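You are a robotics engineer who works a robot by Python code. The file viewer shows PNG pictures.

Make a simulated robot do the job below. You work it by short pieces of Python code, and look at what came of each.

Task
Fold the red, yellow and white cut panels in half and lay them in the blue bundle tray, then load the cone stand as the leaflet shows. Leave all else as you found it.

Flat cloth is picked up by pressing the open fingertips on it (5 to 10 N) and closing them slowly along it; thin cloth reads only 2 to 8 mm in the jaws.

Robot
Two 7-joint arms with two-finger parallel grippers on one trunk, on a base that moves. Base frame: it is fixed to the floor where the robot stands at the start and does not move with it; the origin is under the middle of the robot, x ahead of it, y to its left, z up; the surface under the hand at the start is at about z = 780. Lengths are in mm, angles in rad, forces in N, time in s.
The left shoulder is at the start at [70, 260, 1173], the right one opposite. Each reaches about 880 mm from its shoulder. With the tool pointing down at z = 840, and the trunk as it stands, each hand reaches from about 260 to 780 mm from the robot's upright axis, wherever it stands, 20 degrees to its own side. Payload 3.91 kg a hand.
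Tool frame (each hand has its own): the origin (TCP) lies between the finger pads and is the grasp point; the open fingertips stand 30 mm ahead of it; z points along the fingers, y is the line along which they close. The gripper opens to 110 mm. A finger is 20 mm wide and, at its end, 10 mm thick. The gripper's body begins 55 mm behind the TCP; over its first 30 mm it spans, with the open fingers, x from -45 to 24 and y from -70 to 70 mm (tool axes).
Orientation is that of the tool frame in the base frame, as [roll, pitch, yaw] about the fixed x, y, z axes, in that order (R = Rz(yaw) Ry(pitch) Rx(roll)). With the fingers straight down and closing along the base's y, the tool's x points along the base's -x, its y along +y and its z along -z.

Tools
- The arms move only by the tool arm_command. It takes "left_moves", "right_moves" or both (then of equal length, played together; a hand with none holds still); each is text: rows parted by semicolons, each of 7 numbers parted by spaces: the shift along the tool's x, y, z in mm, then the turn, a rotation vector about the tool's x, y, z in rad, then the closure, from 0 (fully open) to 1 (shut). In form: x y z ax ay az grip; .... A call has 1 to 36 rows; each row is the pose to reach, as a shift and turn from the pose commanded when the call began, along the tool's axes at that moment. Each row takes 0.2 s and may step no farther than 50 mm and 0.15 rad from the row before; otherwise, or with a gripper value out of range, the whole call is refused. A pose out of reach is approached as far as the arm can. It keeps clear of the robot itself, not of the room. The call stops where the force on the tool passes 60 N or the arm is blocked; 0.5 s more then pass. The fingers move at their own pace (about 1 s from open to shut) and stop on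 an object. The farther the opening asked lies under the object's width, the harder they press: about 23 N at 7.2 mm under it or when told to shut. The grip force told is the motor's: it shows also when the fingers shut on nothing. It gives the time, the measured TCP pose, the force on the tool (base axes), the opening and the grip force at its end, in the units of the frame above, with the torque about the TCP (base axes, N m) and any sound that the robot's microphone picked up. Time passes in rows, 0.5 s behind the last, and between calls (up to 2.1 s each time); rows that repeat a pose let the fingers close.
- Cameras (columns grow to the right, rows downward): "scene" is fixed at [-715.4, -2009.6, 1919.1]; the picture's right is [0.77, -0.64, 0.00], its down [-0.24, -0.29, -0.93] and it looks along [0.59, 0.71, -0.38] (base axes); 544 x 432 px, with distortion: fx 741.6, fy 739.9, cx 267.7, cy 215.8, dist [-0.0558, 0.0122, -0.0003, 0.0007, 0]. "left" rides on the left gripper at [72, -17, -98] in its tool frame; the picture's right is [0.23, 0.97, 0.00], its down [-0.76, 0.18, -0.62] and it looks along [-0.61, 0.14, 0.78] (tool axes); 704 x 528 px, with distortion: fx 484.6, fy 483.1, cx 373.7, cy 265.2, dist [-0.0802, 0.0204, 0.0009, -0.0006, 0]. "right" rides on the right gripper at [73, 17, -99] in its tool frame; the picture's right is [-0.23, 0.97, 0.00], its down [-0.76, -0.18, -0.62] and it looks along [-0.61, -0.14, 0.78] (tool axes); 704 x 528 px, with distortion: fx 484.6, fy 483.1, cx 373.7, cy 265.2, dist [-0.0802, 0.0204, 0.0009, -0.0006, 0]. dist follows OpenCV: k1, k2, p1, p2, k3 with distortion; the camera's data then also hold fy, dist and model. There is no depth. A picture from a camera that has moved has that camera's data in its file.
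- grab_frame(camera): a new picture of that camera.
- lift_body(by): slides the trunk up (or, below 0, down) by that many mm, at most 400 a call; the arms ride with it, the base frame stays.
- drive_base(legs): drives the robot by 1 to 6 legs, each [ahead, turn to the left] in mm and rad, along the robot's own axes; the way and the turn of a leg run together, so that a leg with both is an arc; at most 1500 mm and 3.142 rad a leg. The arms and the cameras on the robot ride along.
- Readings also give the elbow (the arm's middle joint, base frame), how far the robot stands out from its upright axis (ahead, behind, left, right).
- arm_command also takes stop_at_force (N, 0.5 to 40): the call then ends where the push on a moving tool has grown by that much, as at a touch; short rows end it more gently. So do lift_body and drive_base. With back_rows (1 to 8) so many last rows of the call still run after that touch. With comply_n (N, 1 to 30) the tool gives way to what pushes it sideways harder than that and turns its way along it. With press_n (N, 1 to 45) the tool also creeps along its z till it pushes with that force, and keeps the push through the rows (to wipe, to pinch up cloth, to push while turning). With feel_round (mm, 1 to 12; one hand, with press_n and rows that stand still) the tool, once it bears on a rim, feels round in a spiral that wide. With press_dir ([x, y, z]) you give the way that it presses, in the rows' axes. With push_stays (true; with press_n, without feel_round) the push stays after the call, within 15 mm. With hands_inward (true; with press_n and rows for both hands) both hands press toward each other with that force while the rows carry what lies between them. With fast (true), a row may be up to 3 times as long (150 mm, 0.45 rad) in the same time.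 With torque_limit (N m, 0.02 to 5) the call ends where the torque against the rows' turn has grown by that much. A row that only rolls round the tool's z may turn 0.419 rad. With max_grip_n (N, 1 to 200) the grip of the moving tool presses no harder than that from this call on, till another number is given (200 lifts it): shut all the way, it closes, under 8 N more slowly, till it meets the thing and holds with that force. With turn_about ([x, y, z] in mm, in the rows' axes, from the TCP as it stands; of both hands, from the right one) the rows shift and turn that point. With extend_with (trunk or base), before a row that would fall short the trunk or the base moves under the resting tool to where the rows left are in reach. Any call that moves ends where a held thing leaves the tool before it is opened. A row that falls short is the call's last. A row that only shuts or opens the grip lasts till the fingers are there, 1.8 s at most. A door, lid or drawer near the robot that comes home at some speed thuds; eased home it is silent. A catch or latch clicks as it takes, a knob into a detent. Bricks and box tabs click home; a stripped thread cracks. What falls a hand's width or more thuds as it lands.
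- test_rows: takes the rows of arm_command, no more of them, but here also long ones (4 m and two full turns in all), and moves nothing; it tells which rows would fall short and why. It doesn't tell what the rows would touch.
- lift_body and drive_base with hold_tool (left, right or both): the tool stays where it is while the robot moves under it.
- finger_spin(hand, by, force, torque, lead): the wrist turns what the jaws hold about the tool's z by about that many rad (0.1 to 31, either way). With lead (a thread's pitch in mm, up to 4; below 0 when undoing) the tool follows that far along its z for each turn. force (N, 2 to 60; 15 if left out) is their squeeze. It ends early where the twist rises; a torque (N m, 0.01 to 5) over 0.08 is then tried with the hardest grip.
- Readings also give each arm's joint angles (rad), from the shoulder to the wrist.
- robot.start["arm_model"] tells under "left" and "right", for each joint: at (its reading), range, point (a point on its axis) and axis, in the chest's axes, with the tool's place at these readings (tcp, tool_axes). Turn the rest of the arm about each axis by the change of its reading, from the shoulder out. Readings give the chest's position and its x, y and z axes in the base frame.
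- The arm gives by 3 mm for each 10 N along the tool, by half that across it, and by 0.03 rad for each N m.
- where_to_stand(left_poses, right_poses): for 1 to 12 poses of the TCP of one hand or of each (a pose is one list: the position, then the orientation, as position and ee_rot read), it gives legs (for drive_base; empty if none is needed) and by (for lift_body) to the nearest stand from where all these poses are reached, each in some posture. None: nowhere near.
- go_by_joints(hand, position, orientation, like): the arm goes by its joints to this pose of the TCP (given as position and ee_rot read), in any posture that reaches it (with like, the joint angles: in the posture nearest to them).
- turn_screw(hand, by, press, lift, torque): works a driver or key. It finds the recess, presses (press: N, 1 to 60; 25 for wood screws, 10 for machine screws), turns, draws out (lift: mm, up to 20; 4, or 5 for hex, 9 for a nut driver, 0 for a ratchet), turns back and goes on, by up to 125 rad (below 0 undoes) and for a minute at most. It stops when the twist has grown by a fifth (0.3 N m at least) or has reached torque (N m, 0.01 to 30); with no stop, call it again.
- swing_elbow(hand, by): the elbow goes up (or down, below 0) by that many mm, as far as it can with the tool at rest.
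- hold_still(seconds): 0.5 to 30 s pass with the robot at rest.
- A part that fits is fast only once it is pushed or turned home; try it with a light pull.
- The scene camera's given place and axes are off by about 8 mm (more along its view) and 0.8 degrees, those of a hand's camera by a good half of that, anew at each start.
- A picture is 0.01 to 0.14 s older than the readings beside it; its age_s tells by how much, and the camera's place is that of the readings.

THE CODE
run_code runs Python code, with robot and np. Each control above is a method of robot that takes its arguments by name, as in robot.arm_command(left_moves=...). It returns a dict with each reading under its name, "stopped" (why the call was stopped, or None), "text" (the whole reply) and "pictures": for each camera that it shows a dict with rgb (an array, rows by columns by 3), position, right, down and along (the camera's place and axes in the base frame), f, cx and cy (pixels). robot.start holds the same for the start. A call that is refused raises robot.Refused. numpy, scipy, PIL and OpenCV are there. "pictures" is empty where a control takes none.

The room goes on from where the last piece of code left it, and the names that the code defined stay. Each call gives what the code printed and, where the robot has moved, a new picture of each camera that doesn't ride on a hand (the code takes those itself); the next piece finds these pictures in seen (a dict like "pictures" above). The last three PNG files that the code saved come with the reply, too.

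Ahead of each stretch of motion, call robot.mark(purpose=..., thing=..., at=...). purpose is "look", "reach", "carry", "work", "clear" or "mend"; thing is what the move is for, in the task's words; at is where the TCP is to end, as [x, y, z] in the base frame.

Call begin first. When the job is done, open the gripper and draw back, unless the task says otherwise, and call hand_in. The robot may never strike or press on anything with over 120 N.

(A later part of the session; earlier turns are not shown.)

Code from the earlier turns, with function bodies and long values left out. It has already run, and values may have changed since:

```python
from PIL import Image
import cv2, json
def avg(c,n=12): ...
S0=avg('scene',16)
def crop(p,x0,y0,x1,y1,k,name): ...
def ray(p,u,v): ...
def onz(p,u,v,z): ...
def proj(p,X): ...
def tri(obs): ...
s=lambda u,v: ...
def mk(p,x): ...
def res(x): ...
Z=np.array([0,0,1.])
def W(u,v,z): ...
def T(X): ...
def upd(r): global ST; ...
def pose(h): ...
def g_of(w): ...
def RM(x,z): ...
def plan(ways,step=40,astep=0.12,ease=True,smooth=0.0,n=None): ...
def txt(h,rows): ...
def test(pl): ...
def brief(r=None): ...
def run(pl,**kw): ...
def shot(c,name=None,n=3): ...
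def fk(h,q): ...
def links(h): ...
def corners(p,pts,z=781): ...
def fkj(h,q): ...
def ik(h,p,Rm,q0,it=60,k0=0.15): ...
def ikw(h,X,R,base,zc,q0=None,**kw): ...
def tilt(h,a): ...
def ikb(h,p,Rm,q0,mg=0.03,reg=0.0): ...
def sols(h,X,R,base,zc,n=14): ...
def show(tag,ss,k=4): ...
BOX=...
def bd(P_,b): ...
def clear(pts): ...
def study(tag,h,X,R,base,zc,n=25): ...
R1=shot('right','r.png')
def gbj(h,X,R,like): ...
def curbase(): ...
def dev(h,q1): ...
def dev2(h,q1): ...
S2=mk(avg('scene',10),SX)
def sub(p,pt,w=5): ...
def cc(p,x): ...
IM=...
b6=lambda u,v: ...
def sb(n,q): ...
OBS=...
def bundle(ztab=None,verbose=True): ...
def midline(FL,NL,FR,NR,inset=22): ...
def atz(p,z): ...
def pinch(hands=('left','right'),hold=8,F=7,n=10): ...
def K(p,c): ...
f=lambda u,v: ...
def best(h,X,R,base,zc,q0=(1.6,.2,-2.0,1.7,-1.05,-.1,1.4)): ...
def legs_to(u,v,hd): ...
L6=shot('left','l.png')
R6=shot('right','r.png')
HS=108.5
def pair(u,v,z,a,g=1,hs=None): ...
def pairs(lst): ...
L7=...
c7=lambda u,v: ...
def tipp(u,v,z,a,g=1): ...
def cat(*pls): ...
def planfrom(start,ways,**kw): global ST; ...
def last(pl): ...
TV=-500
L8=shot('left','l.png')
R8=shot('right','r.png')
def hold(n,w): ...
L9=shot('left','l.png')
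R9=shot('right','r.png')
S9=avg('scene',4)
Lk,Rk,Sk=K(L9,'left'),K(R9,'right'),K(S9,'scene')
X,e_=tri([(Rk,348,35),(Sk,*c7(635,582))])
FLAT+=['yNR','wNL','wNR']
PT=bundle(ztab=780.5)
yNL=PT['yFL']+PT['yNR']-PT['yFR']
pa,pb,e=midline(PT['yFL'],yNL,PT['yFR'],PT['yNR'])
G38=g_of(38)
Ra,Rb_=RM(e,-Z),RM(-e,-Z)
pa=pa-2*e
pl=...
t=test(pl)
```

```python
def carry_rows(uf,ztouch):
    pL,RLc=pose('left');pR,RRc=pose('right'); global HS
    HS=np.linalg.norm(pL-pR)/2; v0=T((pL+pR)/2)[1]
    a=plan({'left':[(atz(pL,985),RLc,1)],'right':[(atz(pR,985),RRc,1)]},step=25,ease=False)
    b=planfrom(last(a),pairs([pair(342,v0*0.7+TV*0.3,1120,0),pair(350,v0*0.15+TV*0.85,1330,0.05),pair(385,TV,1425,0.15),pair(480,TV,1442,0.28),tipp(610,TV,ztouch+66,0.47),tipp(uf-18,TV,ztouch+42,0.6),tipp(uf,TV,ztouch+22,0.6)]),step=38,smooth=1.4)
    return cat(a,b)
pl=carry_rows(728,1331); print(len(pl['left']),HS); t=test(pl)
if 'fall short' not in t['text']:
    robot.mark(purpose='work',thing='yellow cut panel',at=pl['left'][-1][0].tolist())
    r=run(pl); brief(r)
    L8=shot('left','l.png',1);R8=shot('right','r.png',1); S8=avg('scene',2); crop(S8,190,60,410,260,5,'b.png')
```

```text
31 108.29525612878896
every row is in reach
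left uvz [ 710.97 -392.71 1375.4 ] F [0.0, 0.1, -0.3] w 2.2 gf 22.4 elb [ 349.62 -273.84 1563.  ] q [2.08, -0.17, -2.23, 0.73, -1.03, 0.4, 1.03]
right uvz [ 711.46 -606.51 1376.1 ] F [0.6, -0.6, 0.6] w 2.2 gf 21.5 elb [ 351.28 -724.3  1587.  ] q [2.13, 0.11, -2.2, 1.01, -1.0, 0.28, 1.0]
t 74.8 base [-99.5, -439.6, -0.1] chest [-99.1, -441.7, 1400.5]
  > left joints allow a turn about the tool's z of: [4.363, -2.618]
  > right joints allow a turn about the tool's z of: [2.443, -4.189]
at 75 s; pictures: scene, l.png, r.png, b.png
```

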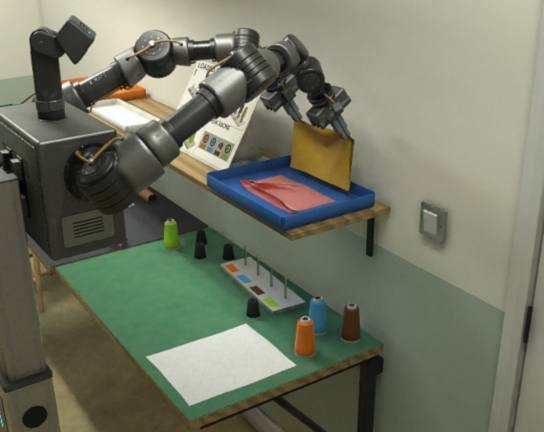

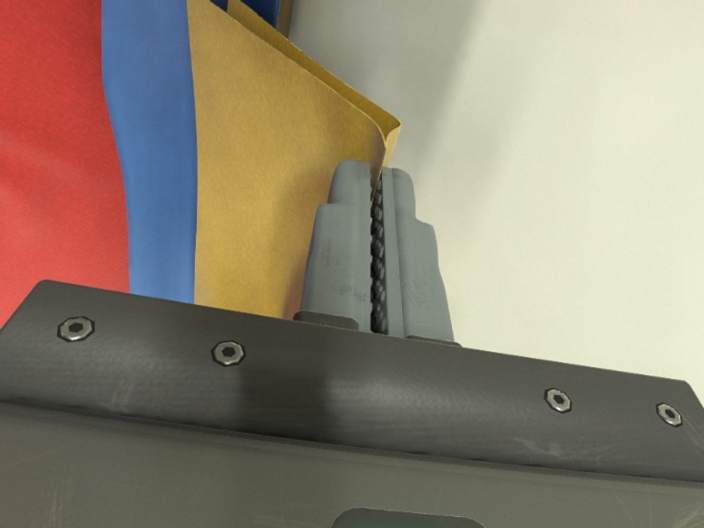

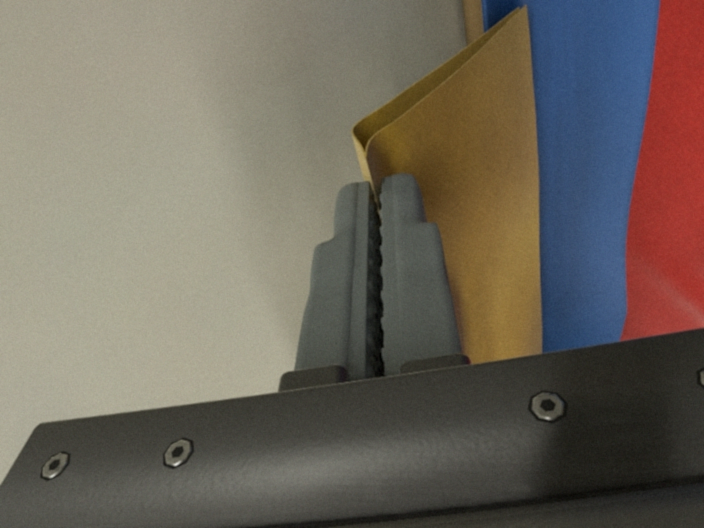

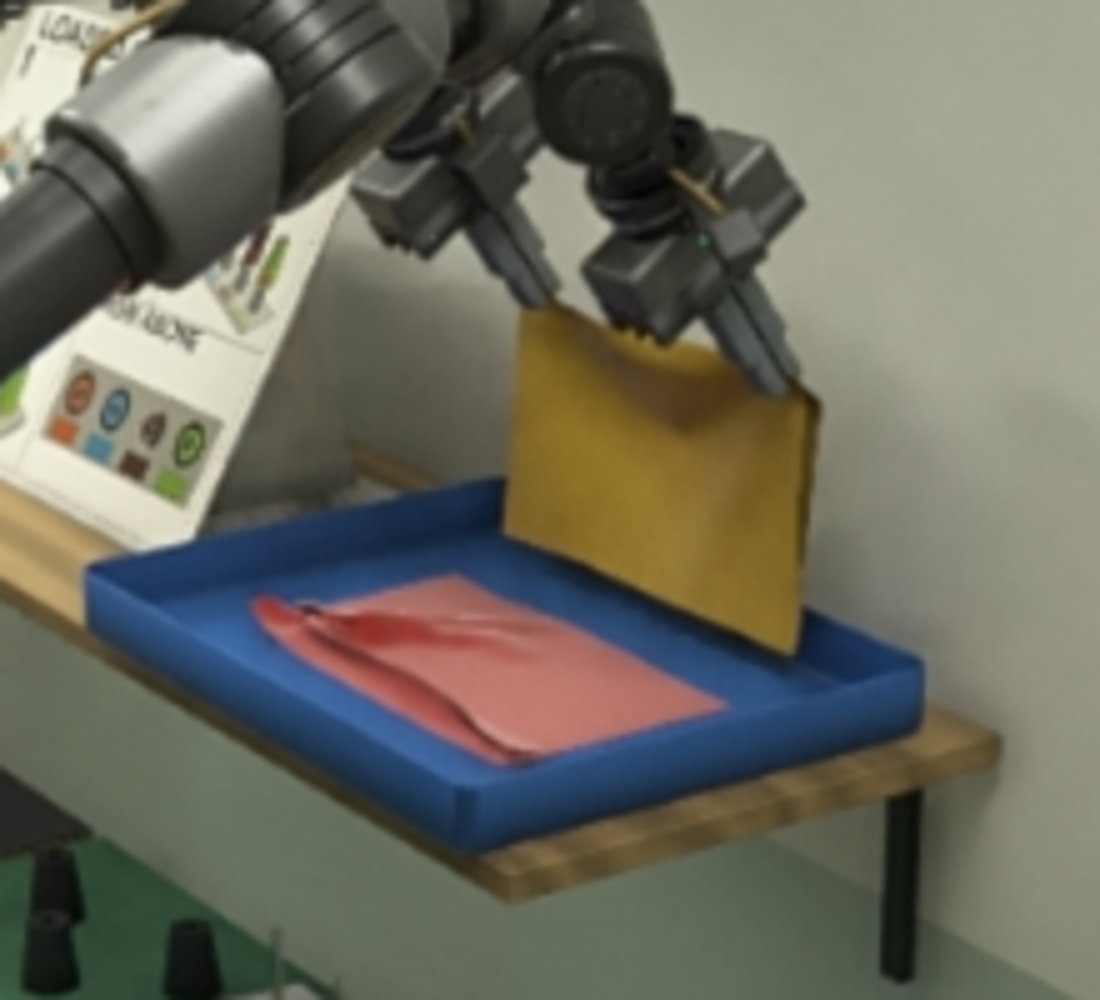

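```python
p2=plan(pairs([tipp(716,TV,1329,0.6),tipp(640,TV,1263,0.58),tipp(572,TV,1214,0.58)]),step=16,smooth=1)
t=test(p2)
robot.mark(purpose='carry',thing='yellow cut panel',at=last(p2)['left'][0].tolist())
r=run(p2); brief(r)
L8=shot('left','l.png');R8=shot('right','r.png'); S8=avg('scene',4); crop(S8,200,130,410,270,7,'b.png')
```

```text
every row is in reach
left uvz [ 555.68 -391.98 1239.2 ] F [0.0, 0.1, -0.1] w 2.2 gf 23.0 elb [ 361.1  -185.08 1559.  ] q [2.04, 0.08, -2.04, 1.72, -1.11, -0.18, 1.62]
right uvz [ 555.6  -608.76 1239.2 ] F [1.1, -0.7, 0.8] w 2.2 gf 21.6 elb [ 346.22 -807.33 1568.  ] q [2.09, 0.34, -2.14, 1.9, -1.03, -0.23, 1.53]
t 80.0 base [-99.5, -439.6, -0.1] chest [-99.1, -442.1, 1399.5]
  > left joints allow a turn about the tool's z of: [4.712, -1.396]
  > right joints allow a turn about the tool's z of: [1.571, -4.538]
at 80 s; pictures: scene, l.png, r.png, b.png
```

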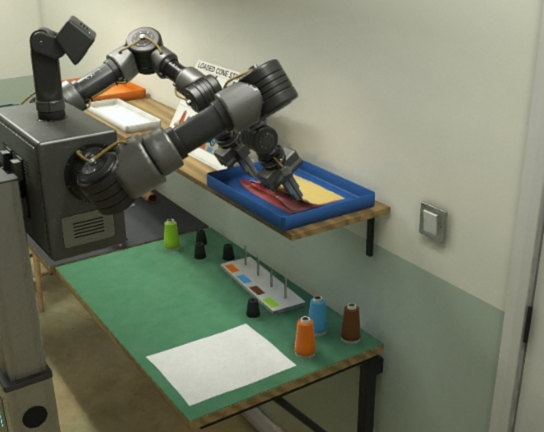

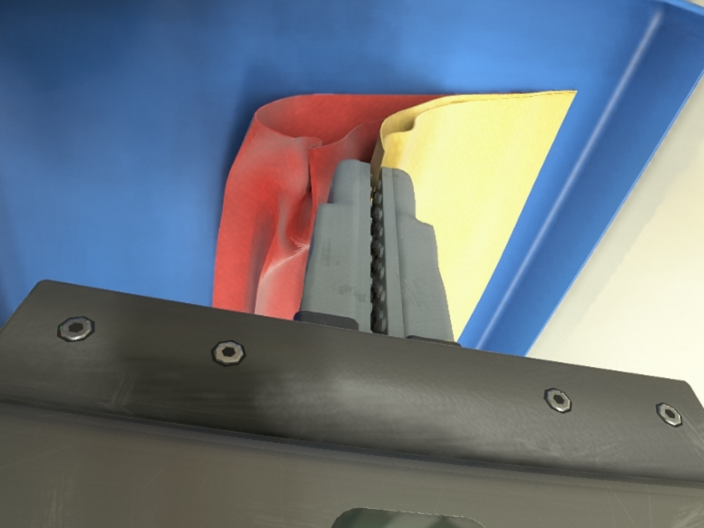

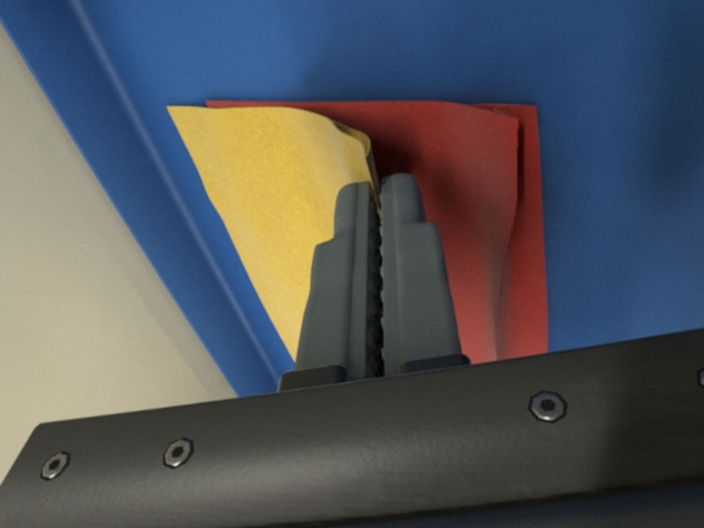

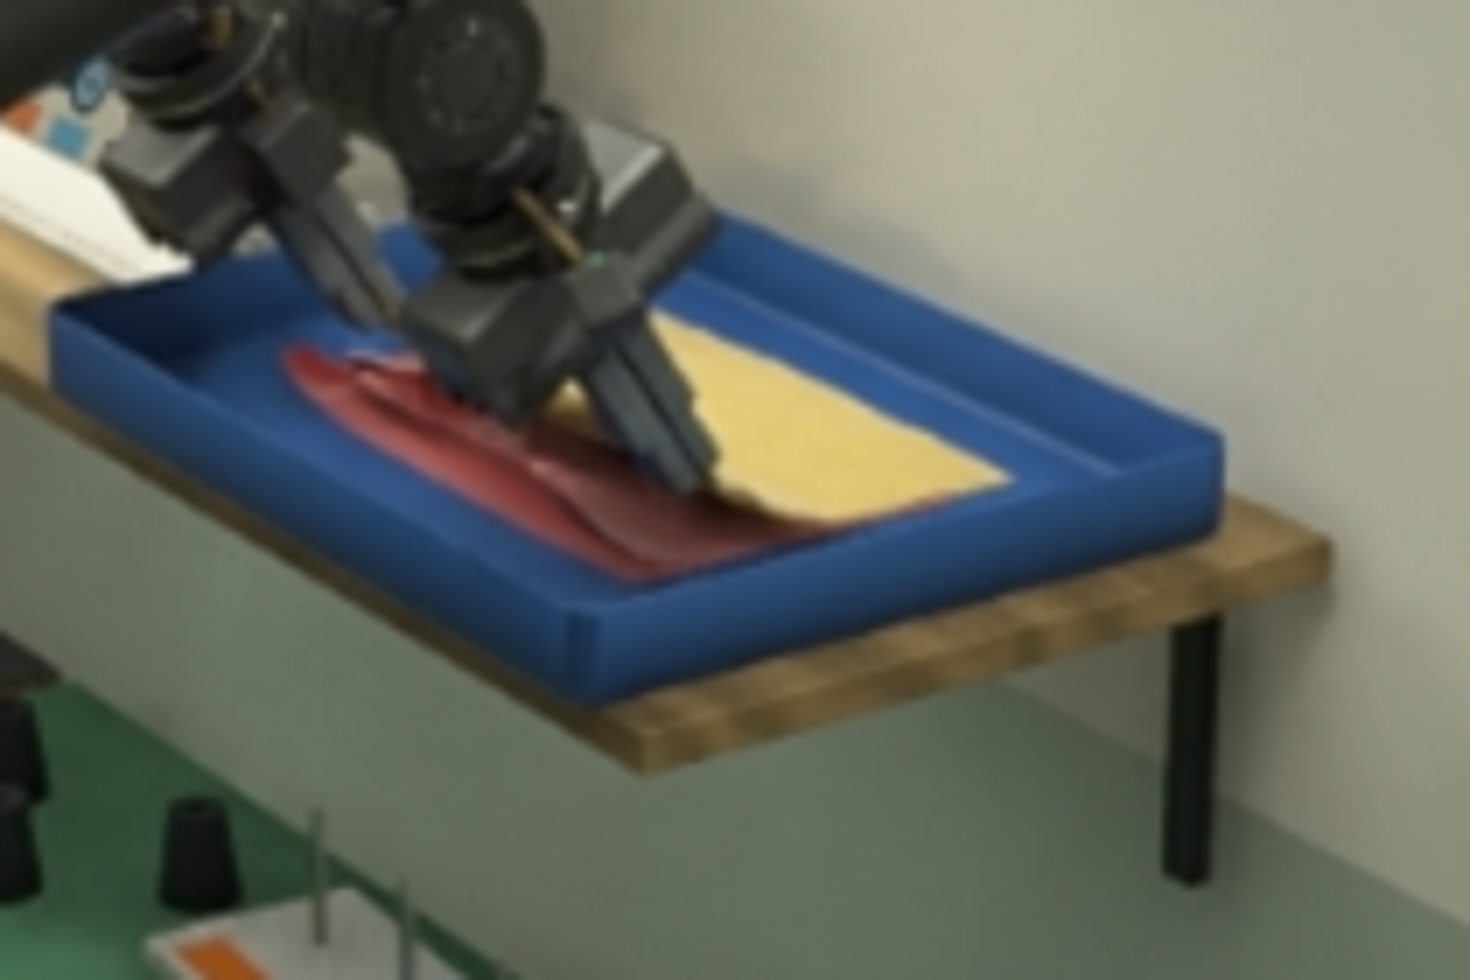

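```python
def release(u,z):
    g=g_of(20)
    p0=hold(3,tipp(u+2,TV,z+2,0.58,g))
    p1=planfrom(last(p0),pairs([tipp(u-20,TV,z+26,0.58,g),tipp(510,TV,1285,0.45,g_of(30)),tipp(480,TV,1325,0.3,G38)]),step=24,smooth=1)
    return cat(p0,p1)
robot.mark(purpose='clear',thing='yellow cut panel',at=W(471,TV+HS,1353).tolist())
pl=release(572,1214); r=run(pl); brief(r)
L9=shot('left','l.png');R9=shot('right','r.png'); S9=avg('scene',4); crop(S9,200,130,410,270,7,'b.png')
```

```text
left uvz [ 470.54 -391.57 1353.4 ] F [-0.1, 0.1, -0.1] w 39.1 gf 0.1 elb [ 305.93 -167.94 1644.  ] q [2.3, 0.13, -1.9, 1.78, -1.22, 0.36, 1.64]
right uvz [ 470.74 -607.31 1353.9 ] F [0.3, -0.4, 0.5] w 39.1 gf 0.1 elb [ 286.11 -818.89 1649.  ] q [2.36, 0.37, -2.0, 1.94, -1.18, 0.34, 1.54]
t 83.1 base [-99.5, -439.6, -0.1] chest [-99.1, -441.9, 1399.5]
  > left joints allow a turn about the tool's z of: [4.887, -1.396]
  > right joints allow a turn about the tool's z of: [1.396, -4.538]
at 83 s; pictures: scene, l.png, r.png, b.png
```

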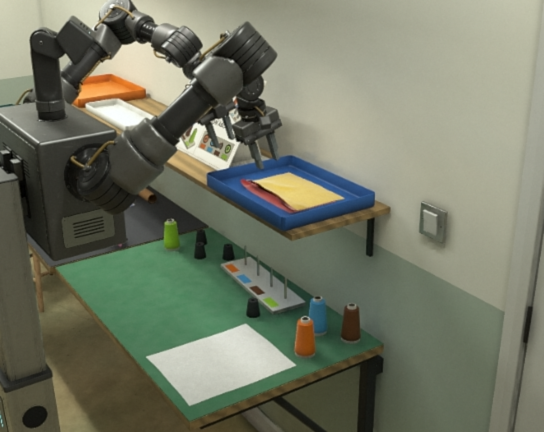

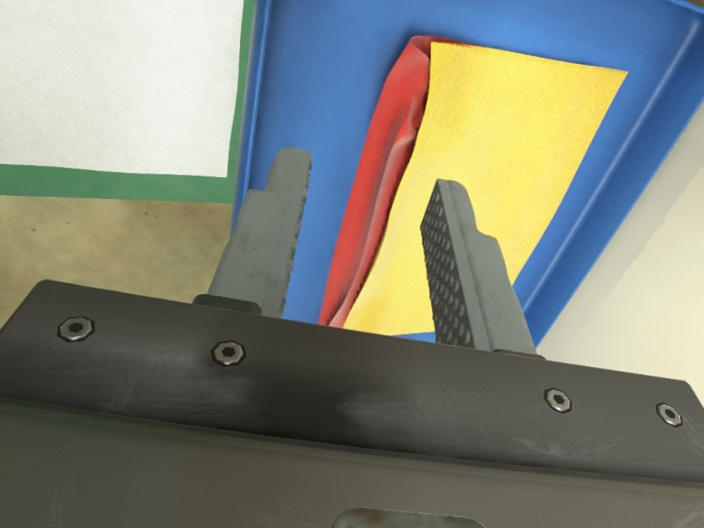

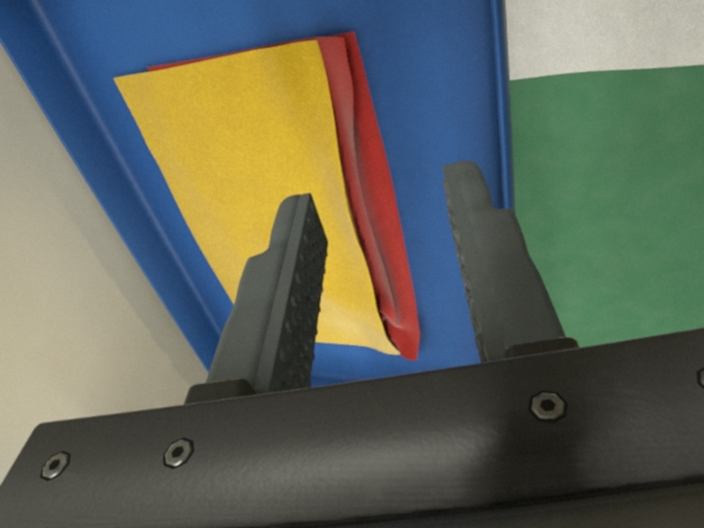

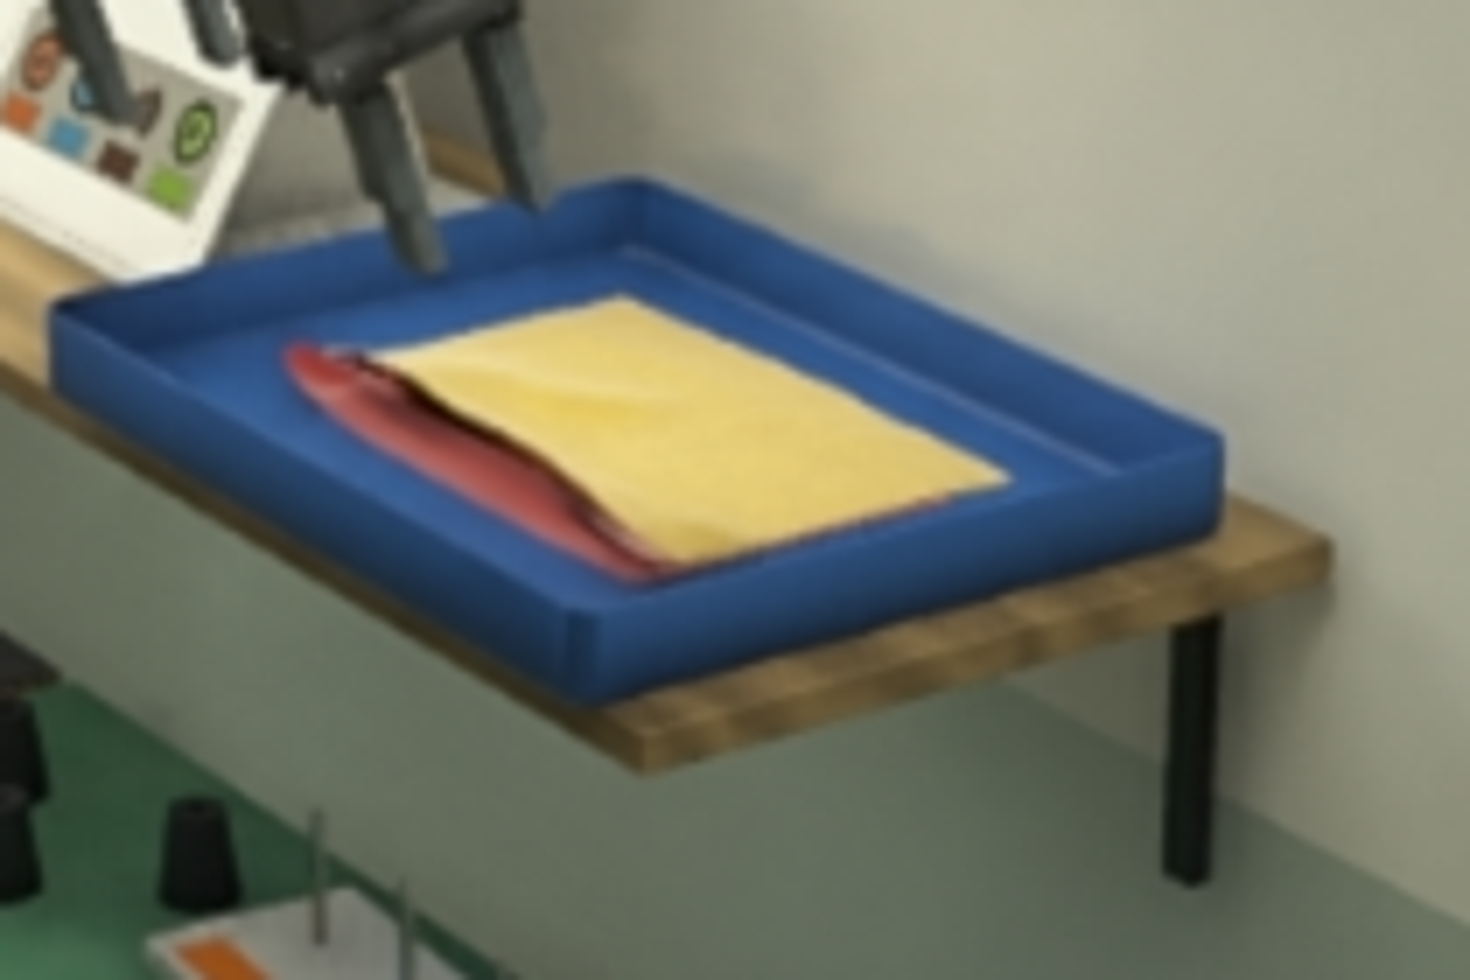

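```python
pa,pb,e=midline(PT['wFL'],PT['wNL'],PT['wFR'],PT['wNR']); print(T(pa),T(pb),T(e))
Ra,Rb_=RM(e,-Z),RM(-e,-Z)
pl=plan(pairs([pair(378,-505,1325,0.1,G38),pair(350,-525,1200,0,G38),pair(340,-560,1050,0,G38),{'left':(atz(pa,900),Ra,G38),'right':(atz(pb,900),Rb_,G38)},{'left':(atz(pa,816),Ra,G38),'right':(atz(pb,816),Rb_,G38)}]),step=40,smooth=1.3)
t=test(pl)
if 'fall short' not in t['text']:
    robot.mark(purpose='reach',thing='white cut panel',at=atz(pa,811).tolist())
    r=run(pl); brief(r)
    if not r['stopped']:
        robot.mark(purpose='work',thing='white cut panel',at=atz(pa,811).tolist())
        r=pinch(hold=6,n=6); brief(r)
    L4=shot('left','l.png');R4=shot('right','r.png'); S4=avg('scene',4); crop(S4,130,300,310,420,6,'b.png')
```

```text
[ 334.54 -471.69  780.21] [ 331.47 -688.91  780.27] [0.01 1.   0.  ]
every row is in reach
left uvz [ 336.22 -469.94  815.4 ] F [0.2, 0.1, 0.1] w 39.1 gf 0.1 elb [ 335.81 -276.35 1214.  ] q [1.09, -0.17, -2.13, 1.21, -0.98, -0.29, 1.4]
right uvz [ 332.8  -688.48  814.9 ] F [0.1, -0.1, 0.1] w 39.1 gf 0.2 elb [ 323.76 -869.12 1236.  ] q [1.12, 0.51, -2.15, 1.65, -0.79, -0.45, 1.1]
t 86.9 base [-99.5, -439.6, -0.1] chest [-99.2, -441.7, 1399.9]
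  > left joints allow a turn about the tool's z of: [4.712, -2.793]
  > right joints allow a turn about the tool's z of: [2.094, -4.189]
left uvz [ 335.55 -470.21  811.5 ] F [-0.7, 0.0, 7.2] w 2.2 gf 23.0 elb [ 333.82 -276.57 1210.  ] q [1.08, -0.17, -2.13, 1.19, -0.97, -0.3, 1.39]
right uvz [ 332.56 -688.11  811.3 ] F [-0.9, -0.8, 8.5] w 2.2 gf 23.1 elb [ 321.66 -868.34 1233.  ] q [1.11, 0.51, -2.14, 1.64, -0.78, -0.45, 1.09]
t 91.5 base [-99.5, -439.6, -0.1] chest [-100.7, -441.6, 1399.9]
  > left_mean force: [-0.47, 0.52, 6.26]
  > right_mean force: [-0.83, -0.39, 6.1]
  > left joints allow a turn about the tool's z of: [4.712, -2.967]
  > right joints allow a turn about the tool's z of: [2.269, -4.189]
at 92 s; pictures: scene, l.png, r.png, b.png
```

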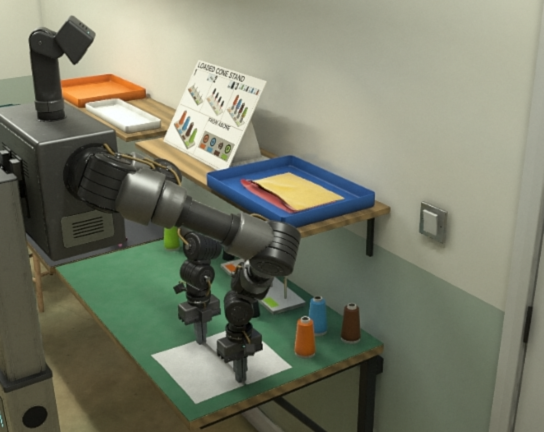

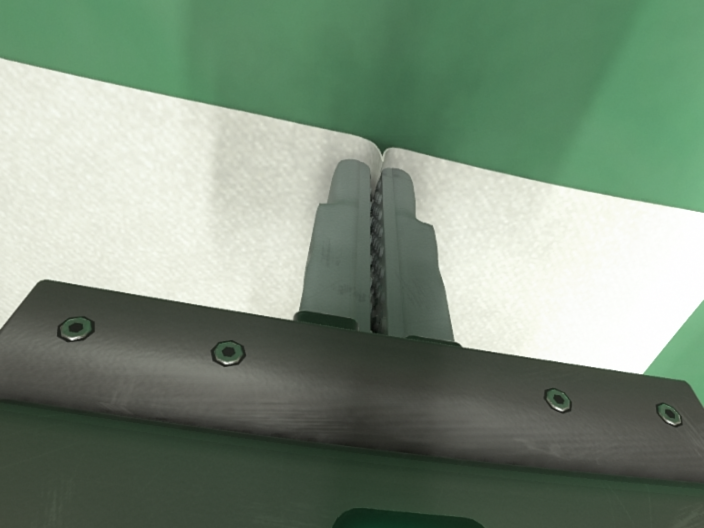

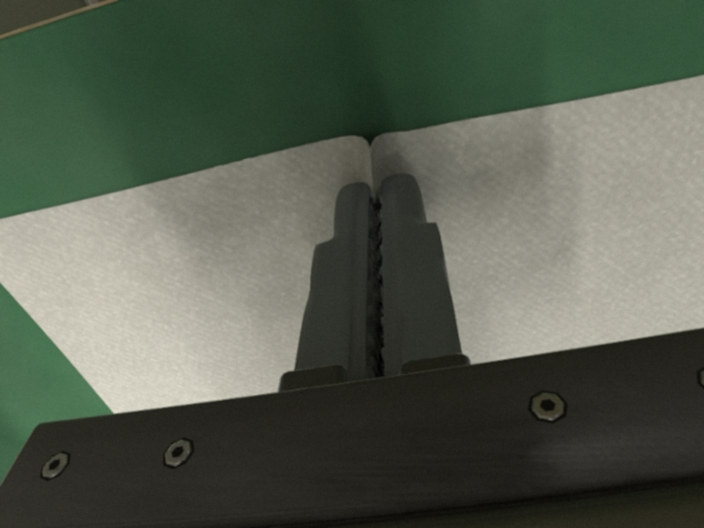

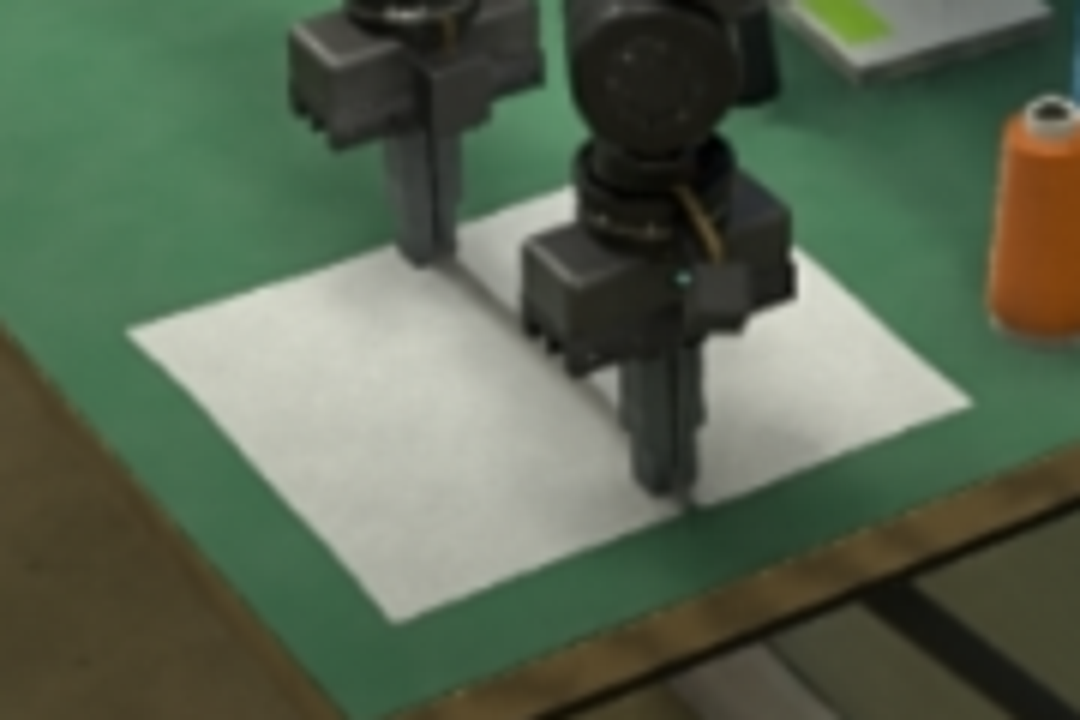

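```python
pl=carry_rows(728,1335); print(len(pl['left']),HS); t=test(pl)
if 'fall short' not in t['text']:
    robot.mark(purpose='work',thing='white cut panel',at=pl['left'][-1][0].tolist())
    r=run(pl); brief(r)
    S8=avg('scene',1); crop(S8,190,60,410,260,4,'a.png')
    if not r['stopped'] and min(r['left_gripper_width'],r['right_gripper_width'])>1.5:
        p2=plan(pairs([tipp(717,TV,1333,0.6),tipp(642,TV,1268,0.58),tipp(574,TV,1220,0.58)]),step=16,smooth=1)
        robot.mark(purpose='carry',thing='white cut panel',at=last(p2)['left'][0].tolist())
        r=run(p2); brief(r)
    L8=shot('left','l.png');R8=shot('right','r.png')
```

```text
30 108.95868483053566
every row is in reach
left uvz [ 713.03 -392.19 1378.3 ] F [-0.1, -0.3, -0.2] w 2.2 gf 22.8 elb [ 349.38 -280.91 1558.  ] q [2.07, -0.19, -2.24, 0.68, -1.05, 0.43, 1.0]
right uvz [ 712.99 -610.37 1377.6 ] F [0.8, -0.6, 0.8] w 1.9 gf 23.0 elb [ 351.39 -725.29 1585.  ] q [2.13, 0.12, -2.2, 0.99, -1.0, 0.29, 0.98]
t 98.8 base [-99.5, -439.6, -0.1] chest [-99.4, -441.7, 1399.0]
  > left joints allow a turn about the tool's z of: [4.189, -2.443]
  > right joints allow a turn about the tool's z of: [2.443, -4.189]
left uvz [ 556.37 -392.71 1245.9 ] F [0.4, 0.2, 0.0] w 2.2 gf 23.1 elb [ 360.78 -182.1  1559.  ] q [2.04, 0.09, -2.01, 1.72, -1.13, -0.17, 1.61]
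right uvz [ 556.49 -609.57 1245.8 ] F [1.0, -0.7, 0.9] w 1.9 gf 22.7 elb [ 345.65 -811.42 1566.  ] q [2.09, 0.35, -2.1, 1.89, -1.06, -0.22, 1.51]
t 103.0 base [-99.5, -439.6, -0.1] chest [-99.3, -441.9, 1398.9]
  > left joints allow a turn about the tool's z of: [4.712, -1.396]
  > right joints allow a turn about the tool's z of: [1.571, -4.538]
at 103 s; pictures: scene, a.png, l.png, r.png
```

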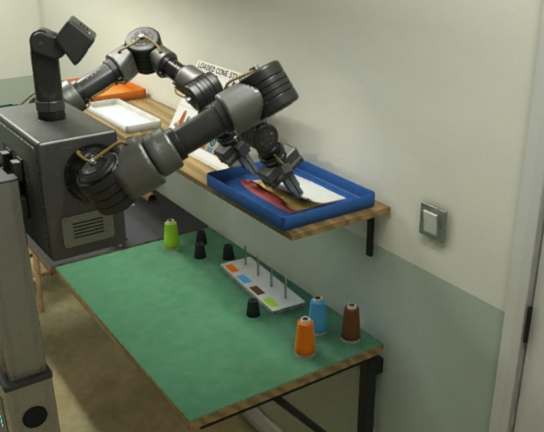

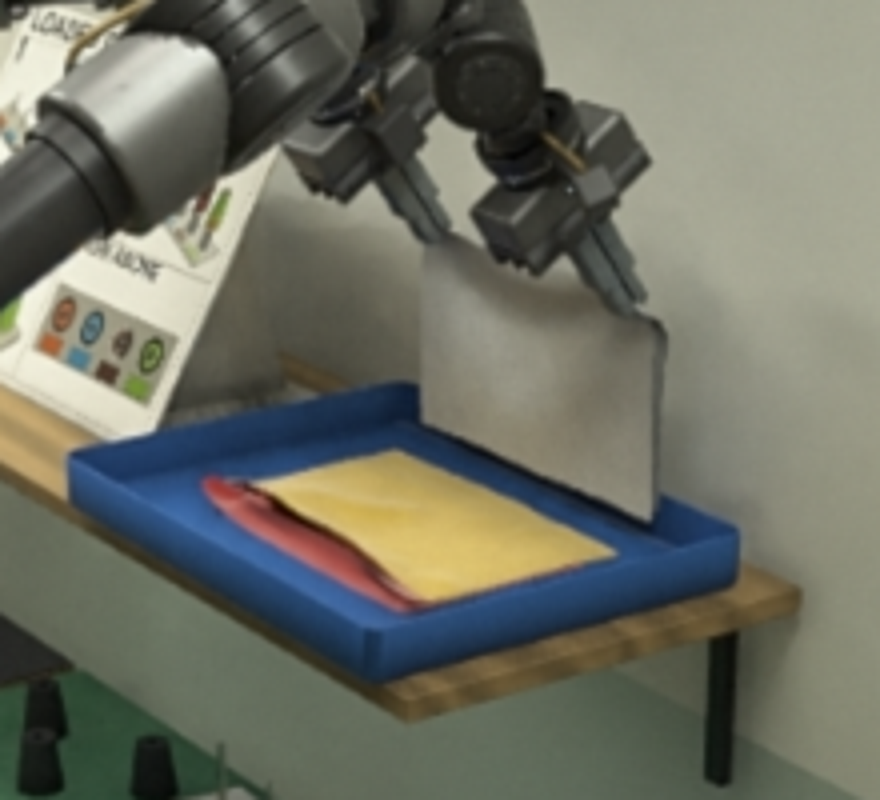

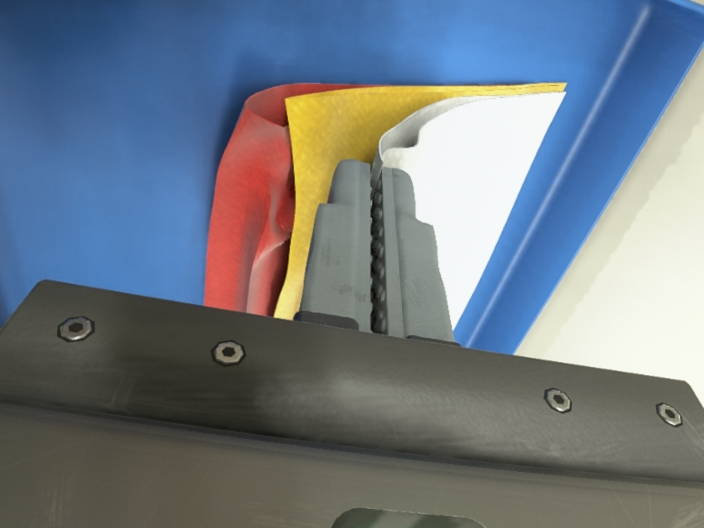

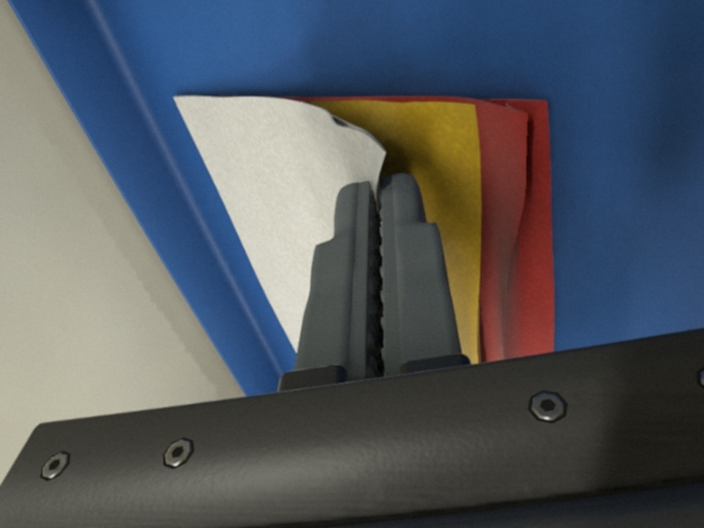

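```python
robot.mark(purpose='clear',thing='white cut panel',at=W(471,TV+HS,1353).tolist())
pl=release(574,1220); r=run(pl); brief(r)
L10=shot('left','l.png');R10=shot('right','r.png'); S10=avg('scene',10); crop(S10,200,130,410,270,7,'b.png')
```

```text
left uvz [ 470.96 -390.82 1353.9 ] F [-0.1, 0.4, 0.1] w 39.1 gf 0.2 elb [ 305.04 -169.04 1646.  ] q [2.3, 0.13, -1.91, 1.77, -1.21, 0.36, 1.64]
right uvz [ 470.66 -608.43 1353.8 ] F [0.5, -0.4, 0.4] w 37.9 gf 0.0 elb [ 287.54 -822.76 1645.  ] q [2.35, 0.38, -1.99, 1.95, -1.2, 0.33, 1.54]
t 106.2 base [-99.5, -439.6, -0.1] chest [-99.2, -441.9, 1399.8]
  > left joints allow a turn about the tool's z of: [4.887, -1.396]
  > right joints allow a turn about the tool's z of: [1.396, -4.538]
at 106 s; pictures: scene, l.png, r.png, b.png
```

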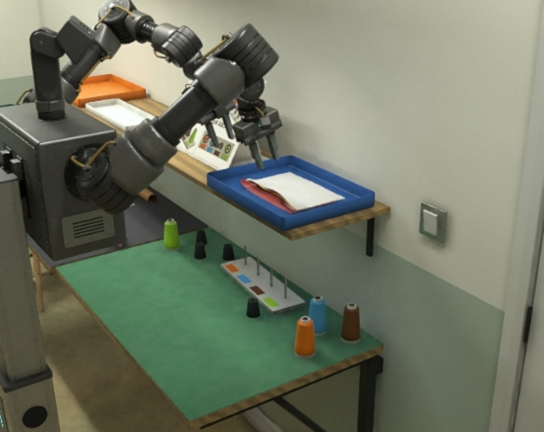

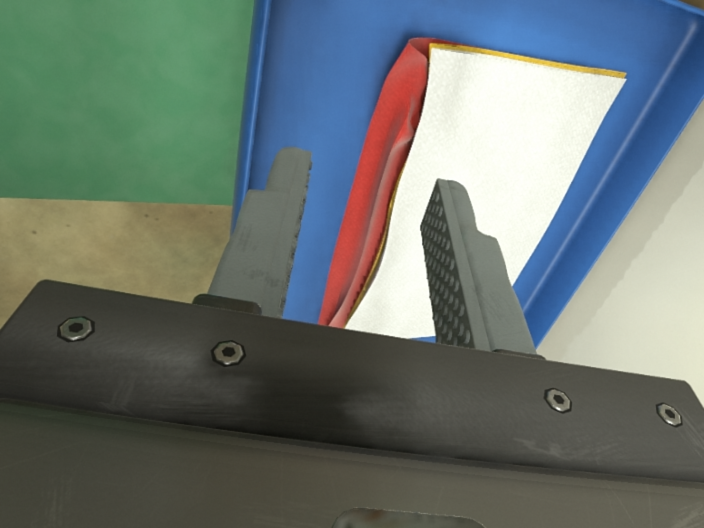

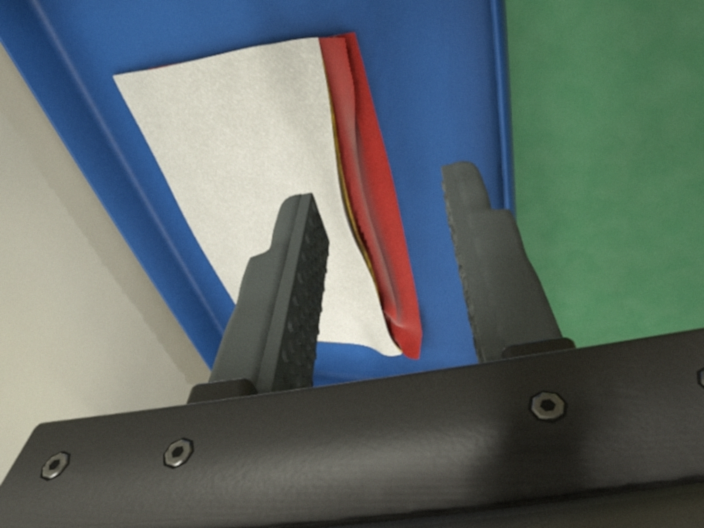

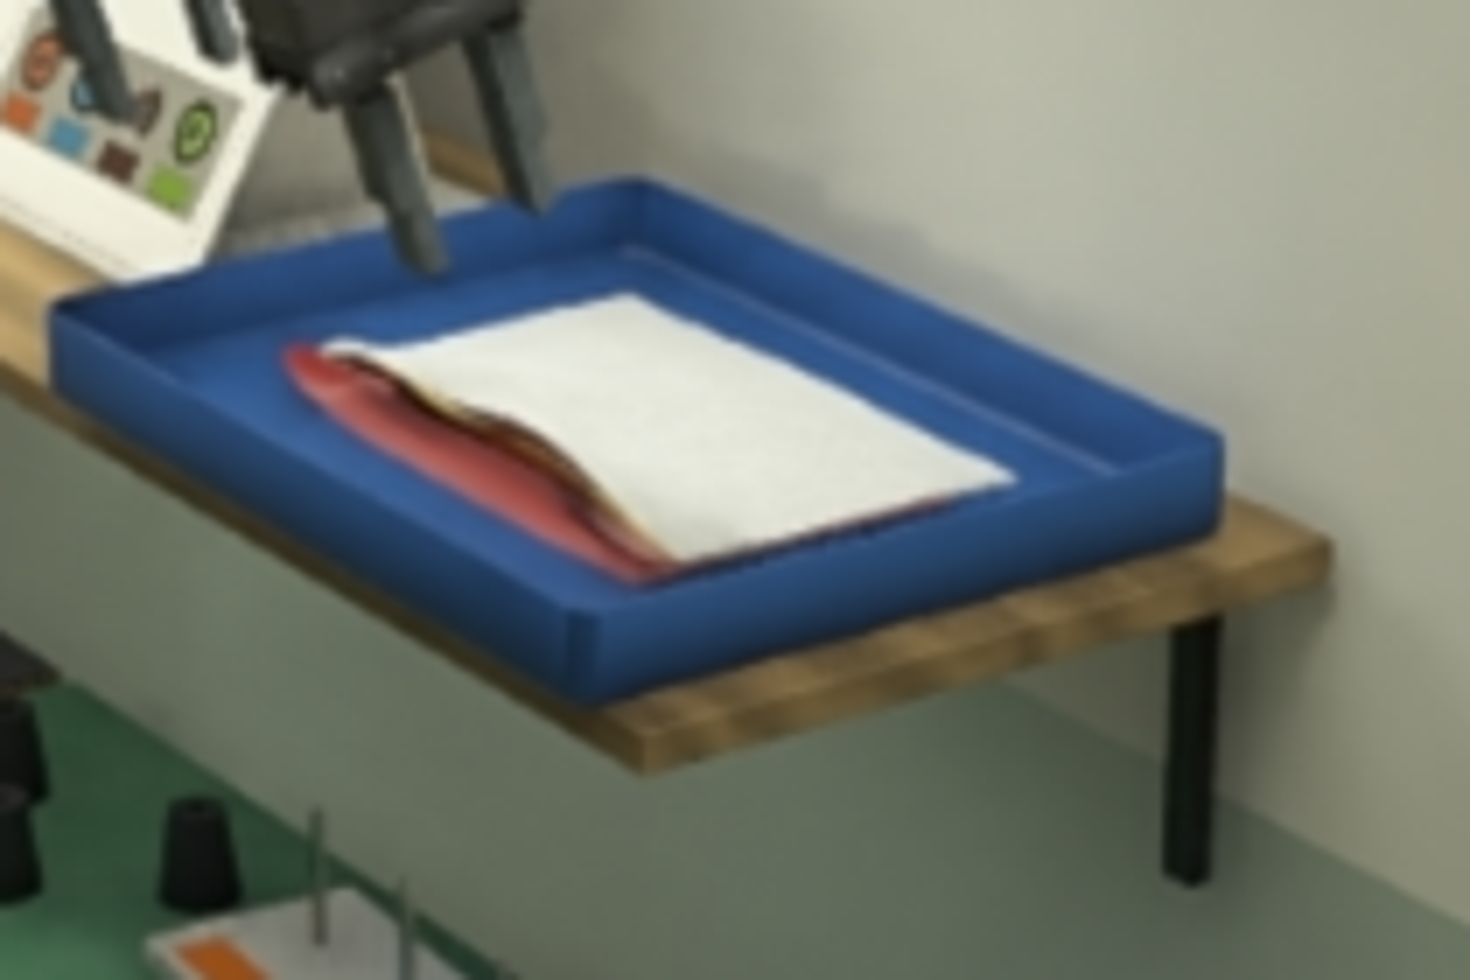

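```python
Sk=K(S2,'scene')
for nm,ob in [('p4 base',[(K(L6,'left'),648,285),(K(R6,'right'),54,244),(K(R1,'right'),516,274),(Sk,*b6(813,589))]),
 ('p4 top',[(K(L6,'left'),683,339),(K(R6,'right'),5,298),(K(R1,'right'),527,307),(Sk,*b6(815,466))]),
 ('p3 base',[(K(R6,'right'),106,323),(K(R1,'right'),578,268),(Sk,*b6(728,518))]),
 ('p3 top',[(K(R6,'right'),72,379),(K(R1,'right'),593,300),(Sk,*b6(727,398))])]:
    X,e_=tri(ob); print(nm,T(X),e_)
print(T(corners(Sk,[b6(574,387),b6(649,452),b6(728,518),b6(813,589)],791)))
print('plate',T(corners(Sk,[b6(425,388),b6(600,340),b6(932,606),b6(742,672)],791)))
# leaflet: use unobstructed frames
A=S0['rgb'].astype(np.float32); B=S2['rgb'].astype(np.float32)
src=np.float32([(155+438/10,50+97/10),(155+1116/10,50+313/10),(155+728/10,50+1185/10),(155+85/10,50+910/10)])-0.5
Hm=cv2.getPerspectiveTransform(src,np.float32([(0,0),(1400,0),(1400,1300),(0,1300)]))
up=cv2.warpPerspective((A+B)/2,Hm,(1400,1300),flags=cv2.INTER_LANCZOS4)
up=up+1.2*(up-cv2.GaussianBlur(up,(0,0),14))
Image.fromarray(np.clip(up,0,255).astype(np.uint8)).save('a.png')
crop(R6,0,150,260,420,4,'r.png'); crop(R1,270,170,640,390,4,'b.png')
```

```text
p4 base [ 666.76 -416.71  789.39] [5.3, 4.9, 2.5, 9.9]
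p4 top [ 666.33 -417.2   859.18] [2.7, 3.4, 3.1, 7.5]
p3 base [ 681.21 -319.06  780.9 ] [6.1, 3.8, 8.4]
p3 top [ 676.19 -324.04  855.62] [4.1, 3.7, 6.9]
[[ 674.16 -167.58  791.  ]
 [ 665.72 -257.93  791.  ]
 [ 658.86 -345.27  791.  ]
 [ 651.91 -433.77  791.  ]]
plate [[ 604.63 -120.83  791.  ]
 [ 718.44 -125.1   791.  ]
 [ 691.59 -482.82  791.  ]
 [ 574.79 -482.65  791.  ]]
at 106 s; pictures: a.png, r.png, b.png
```

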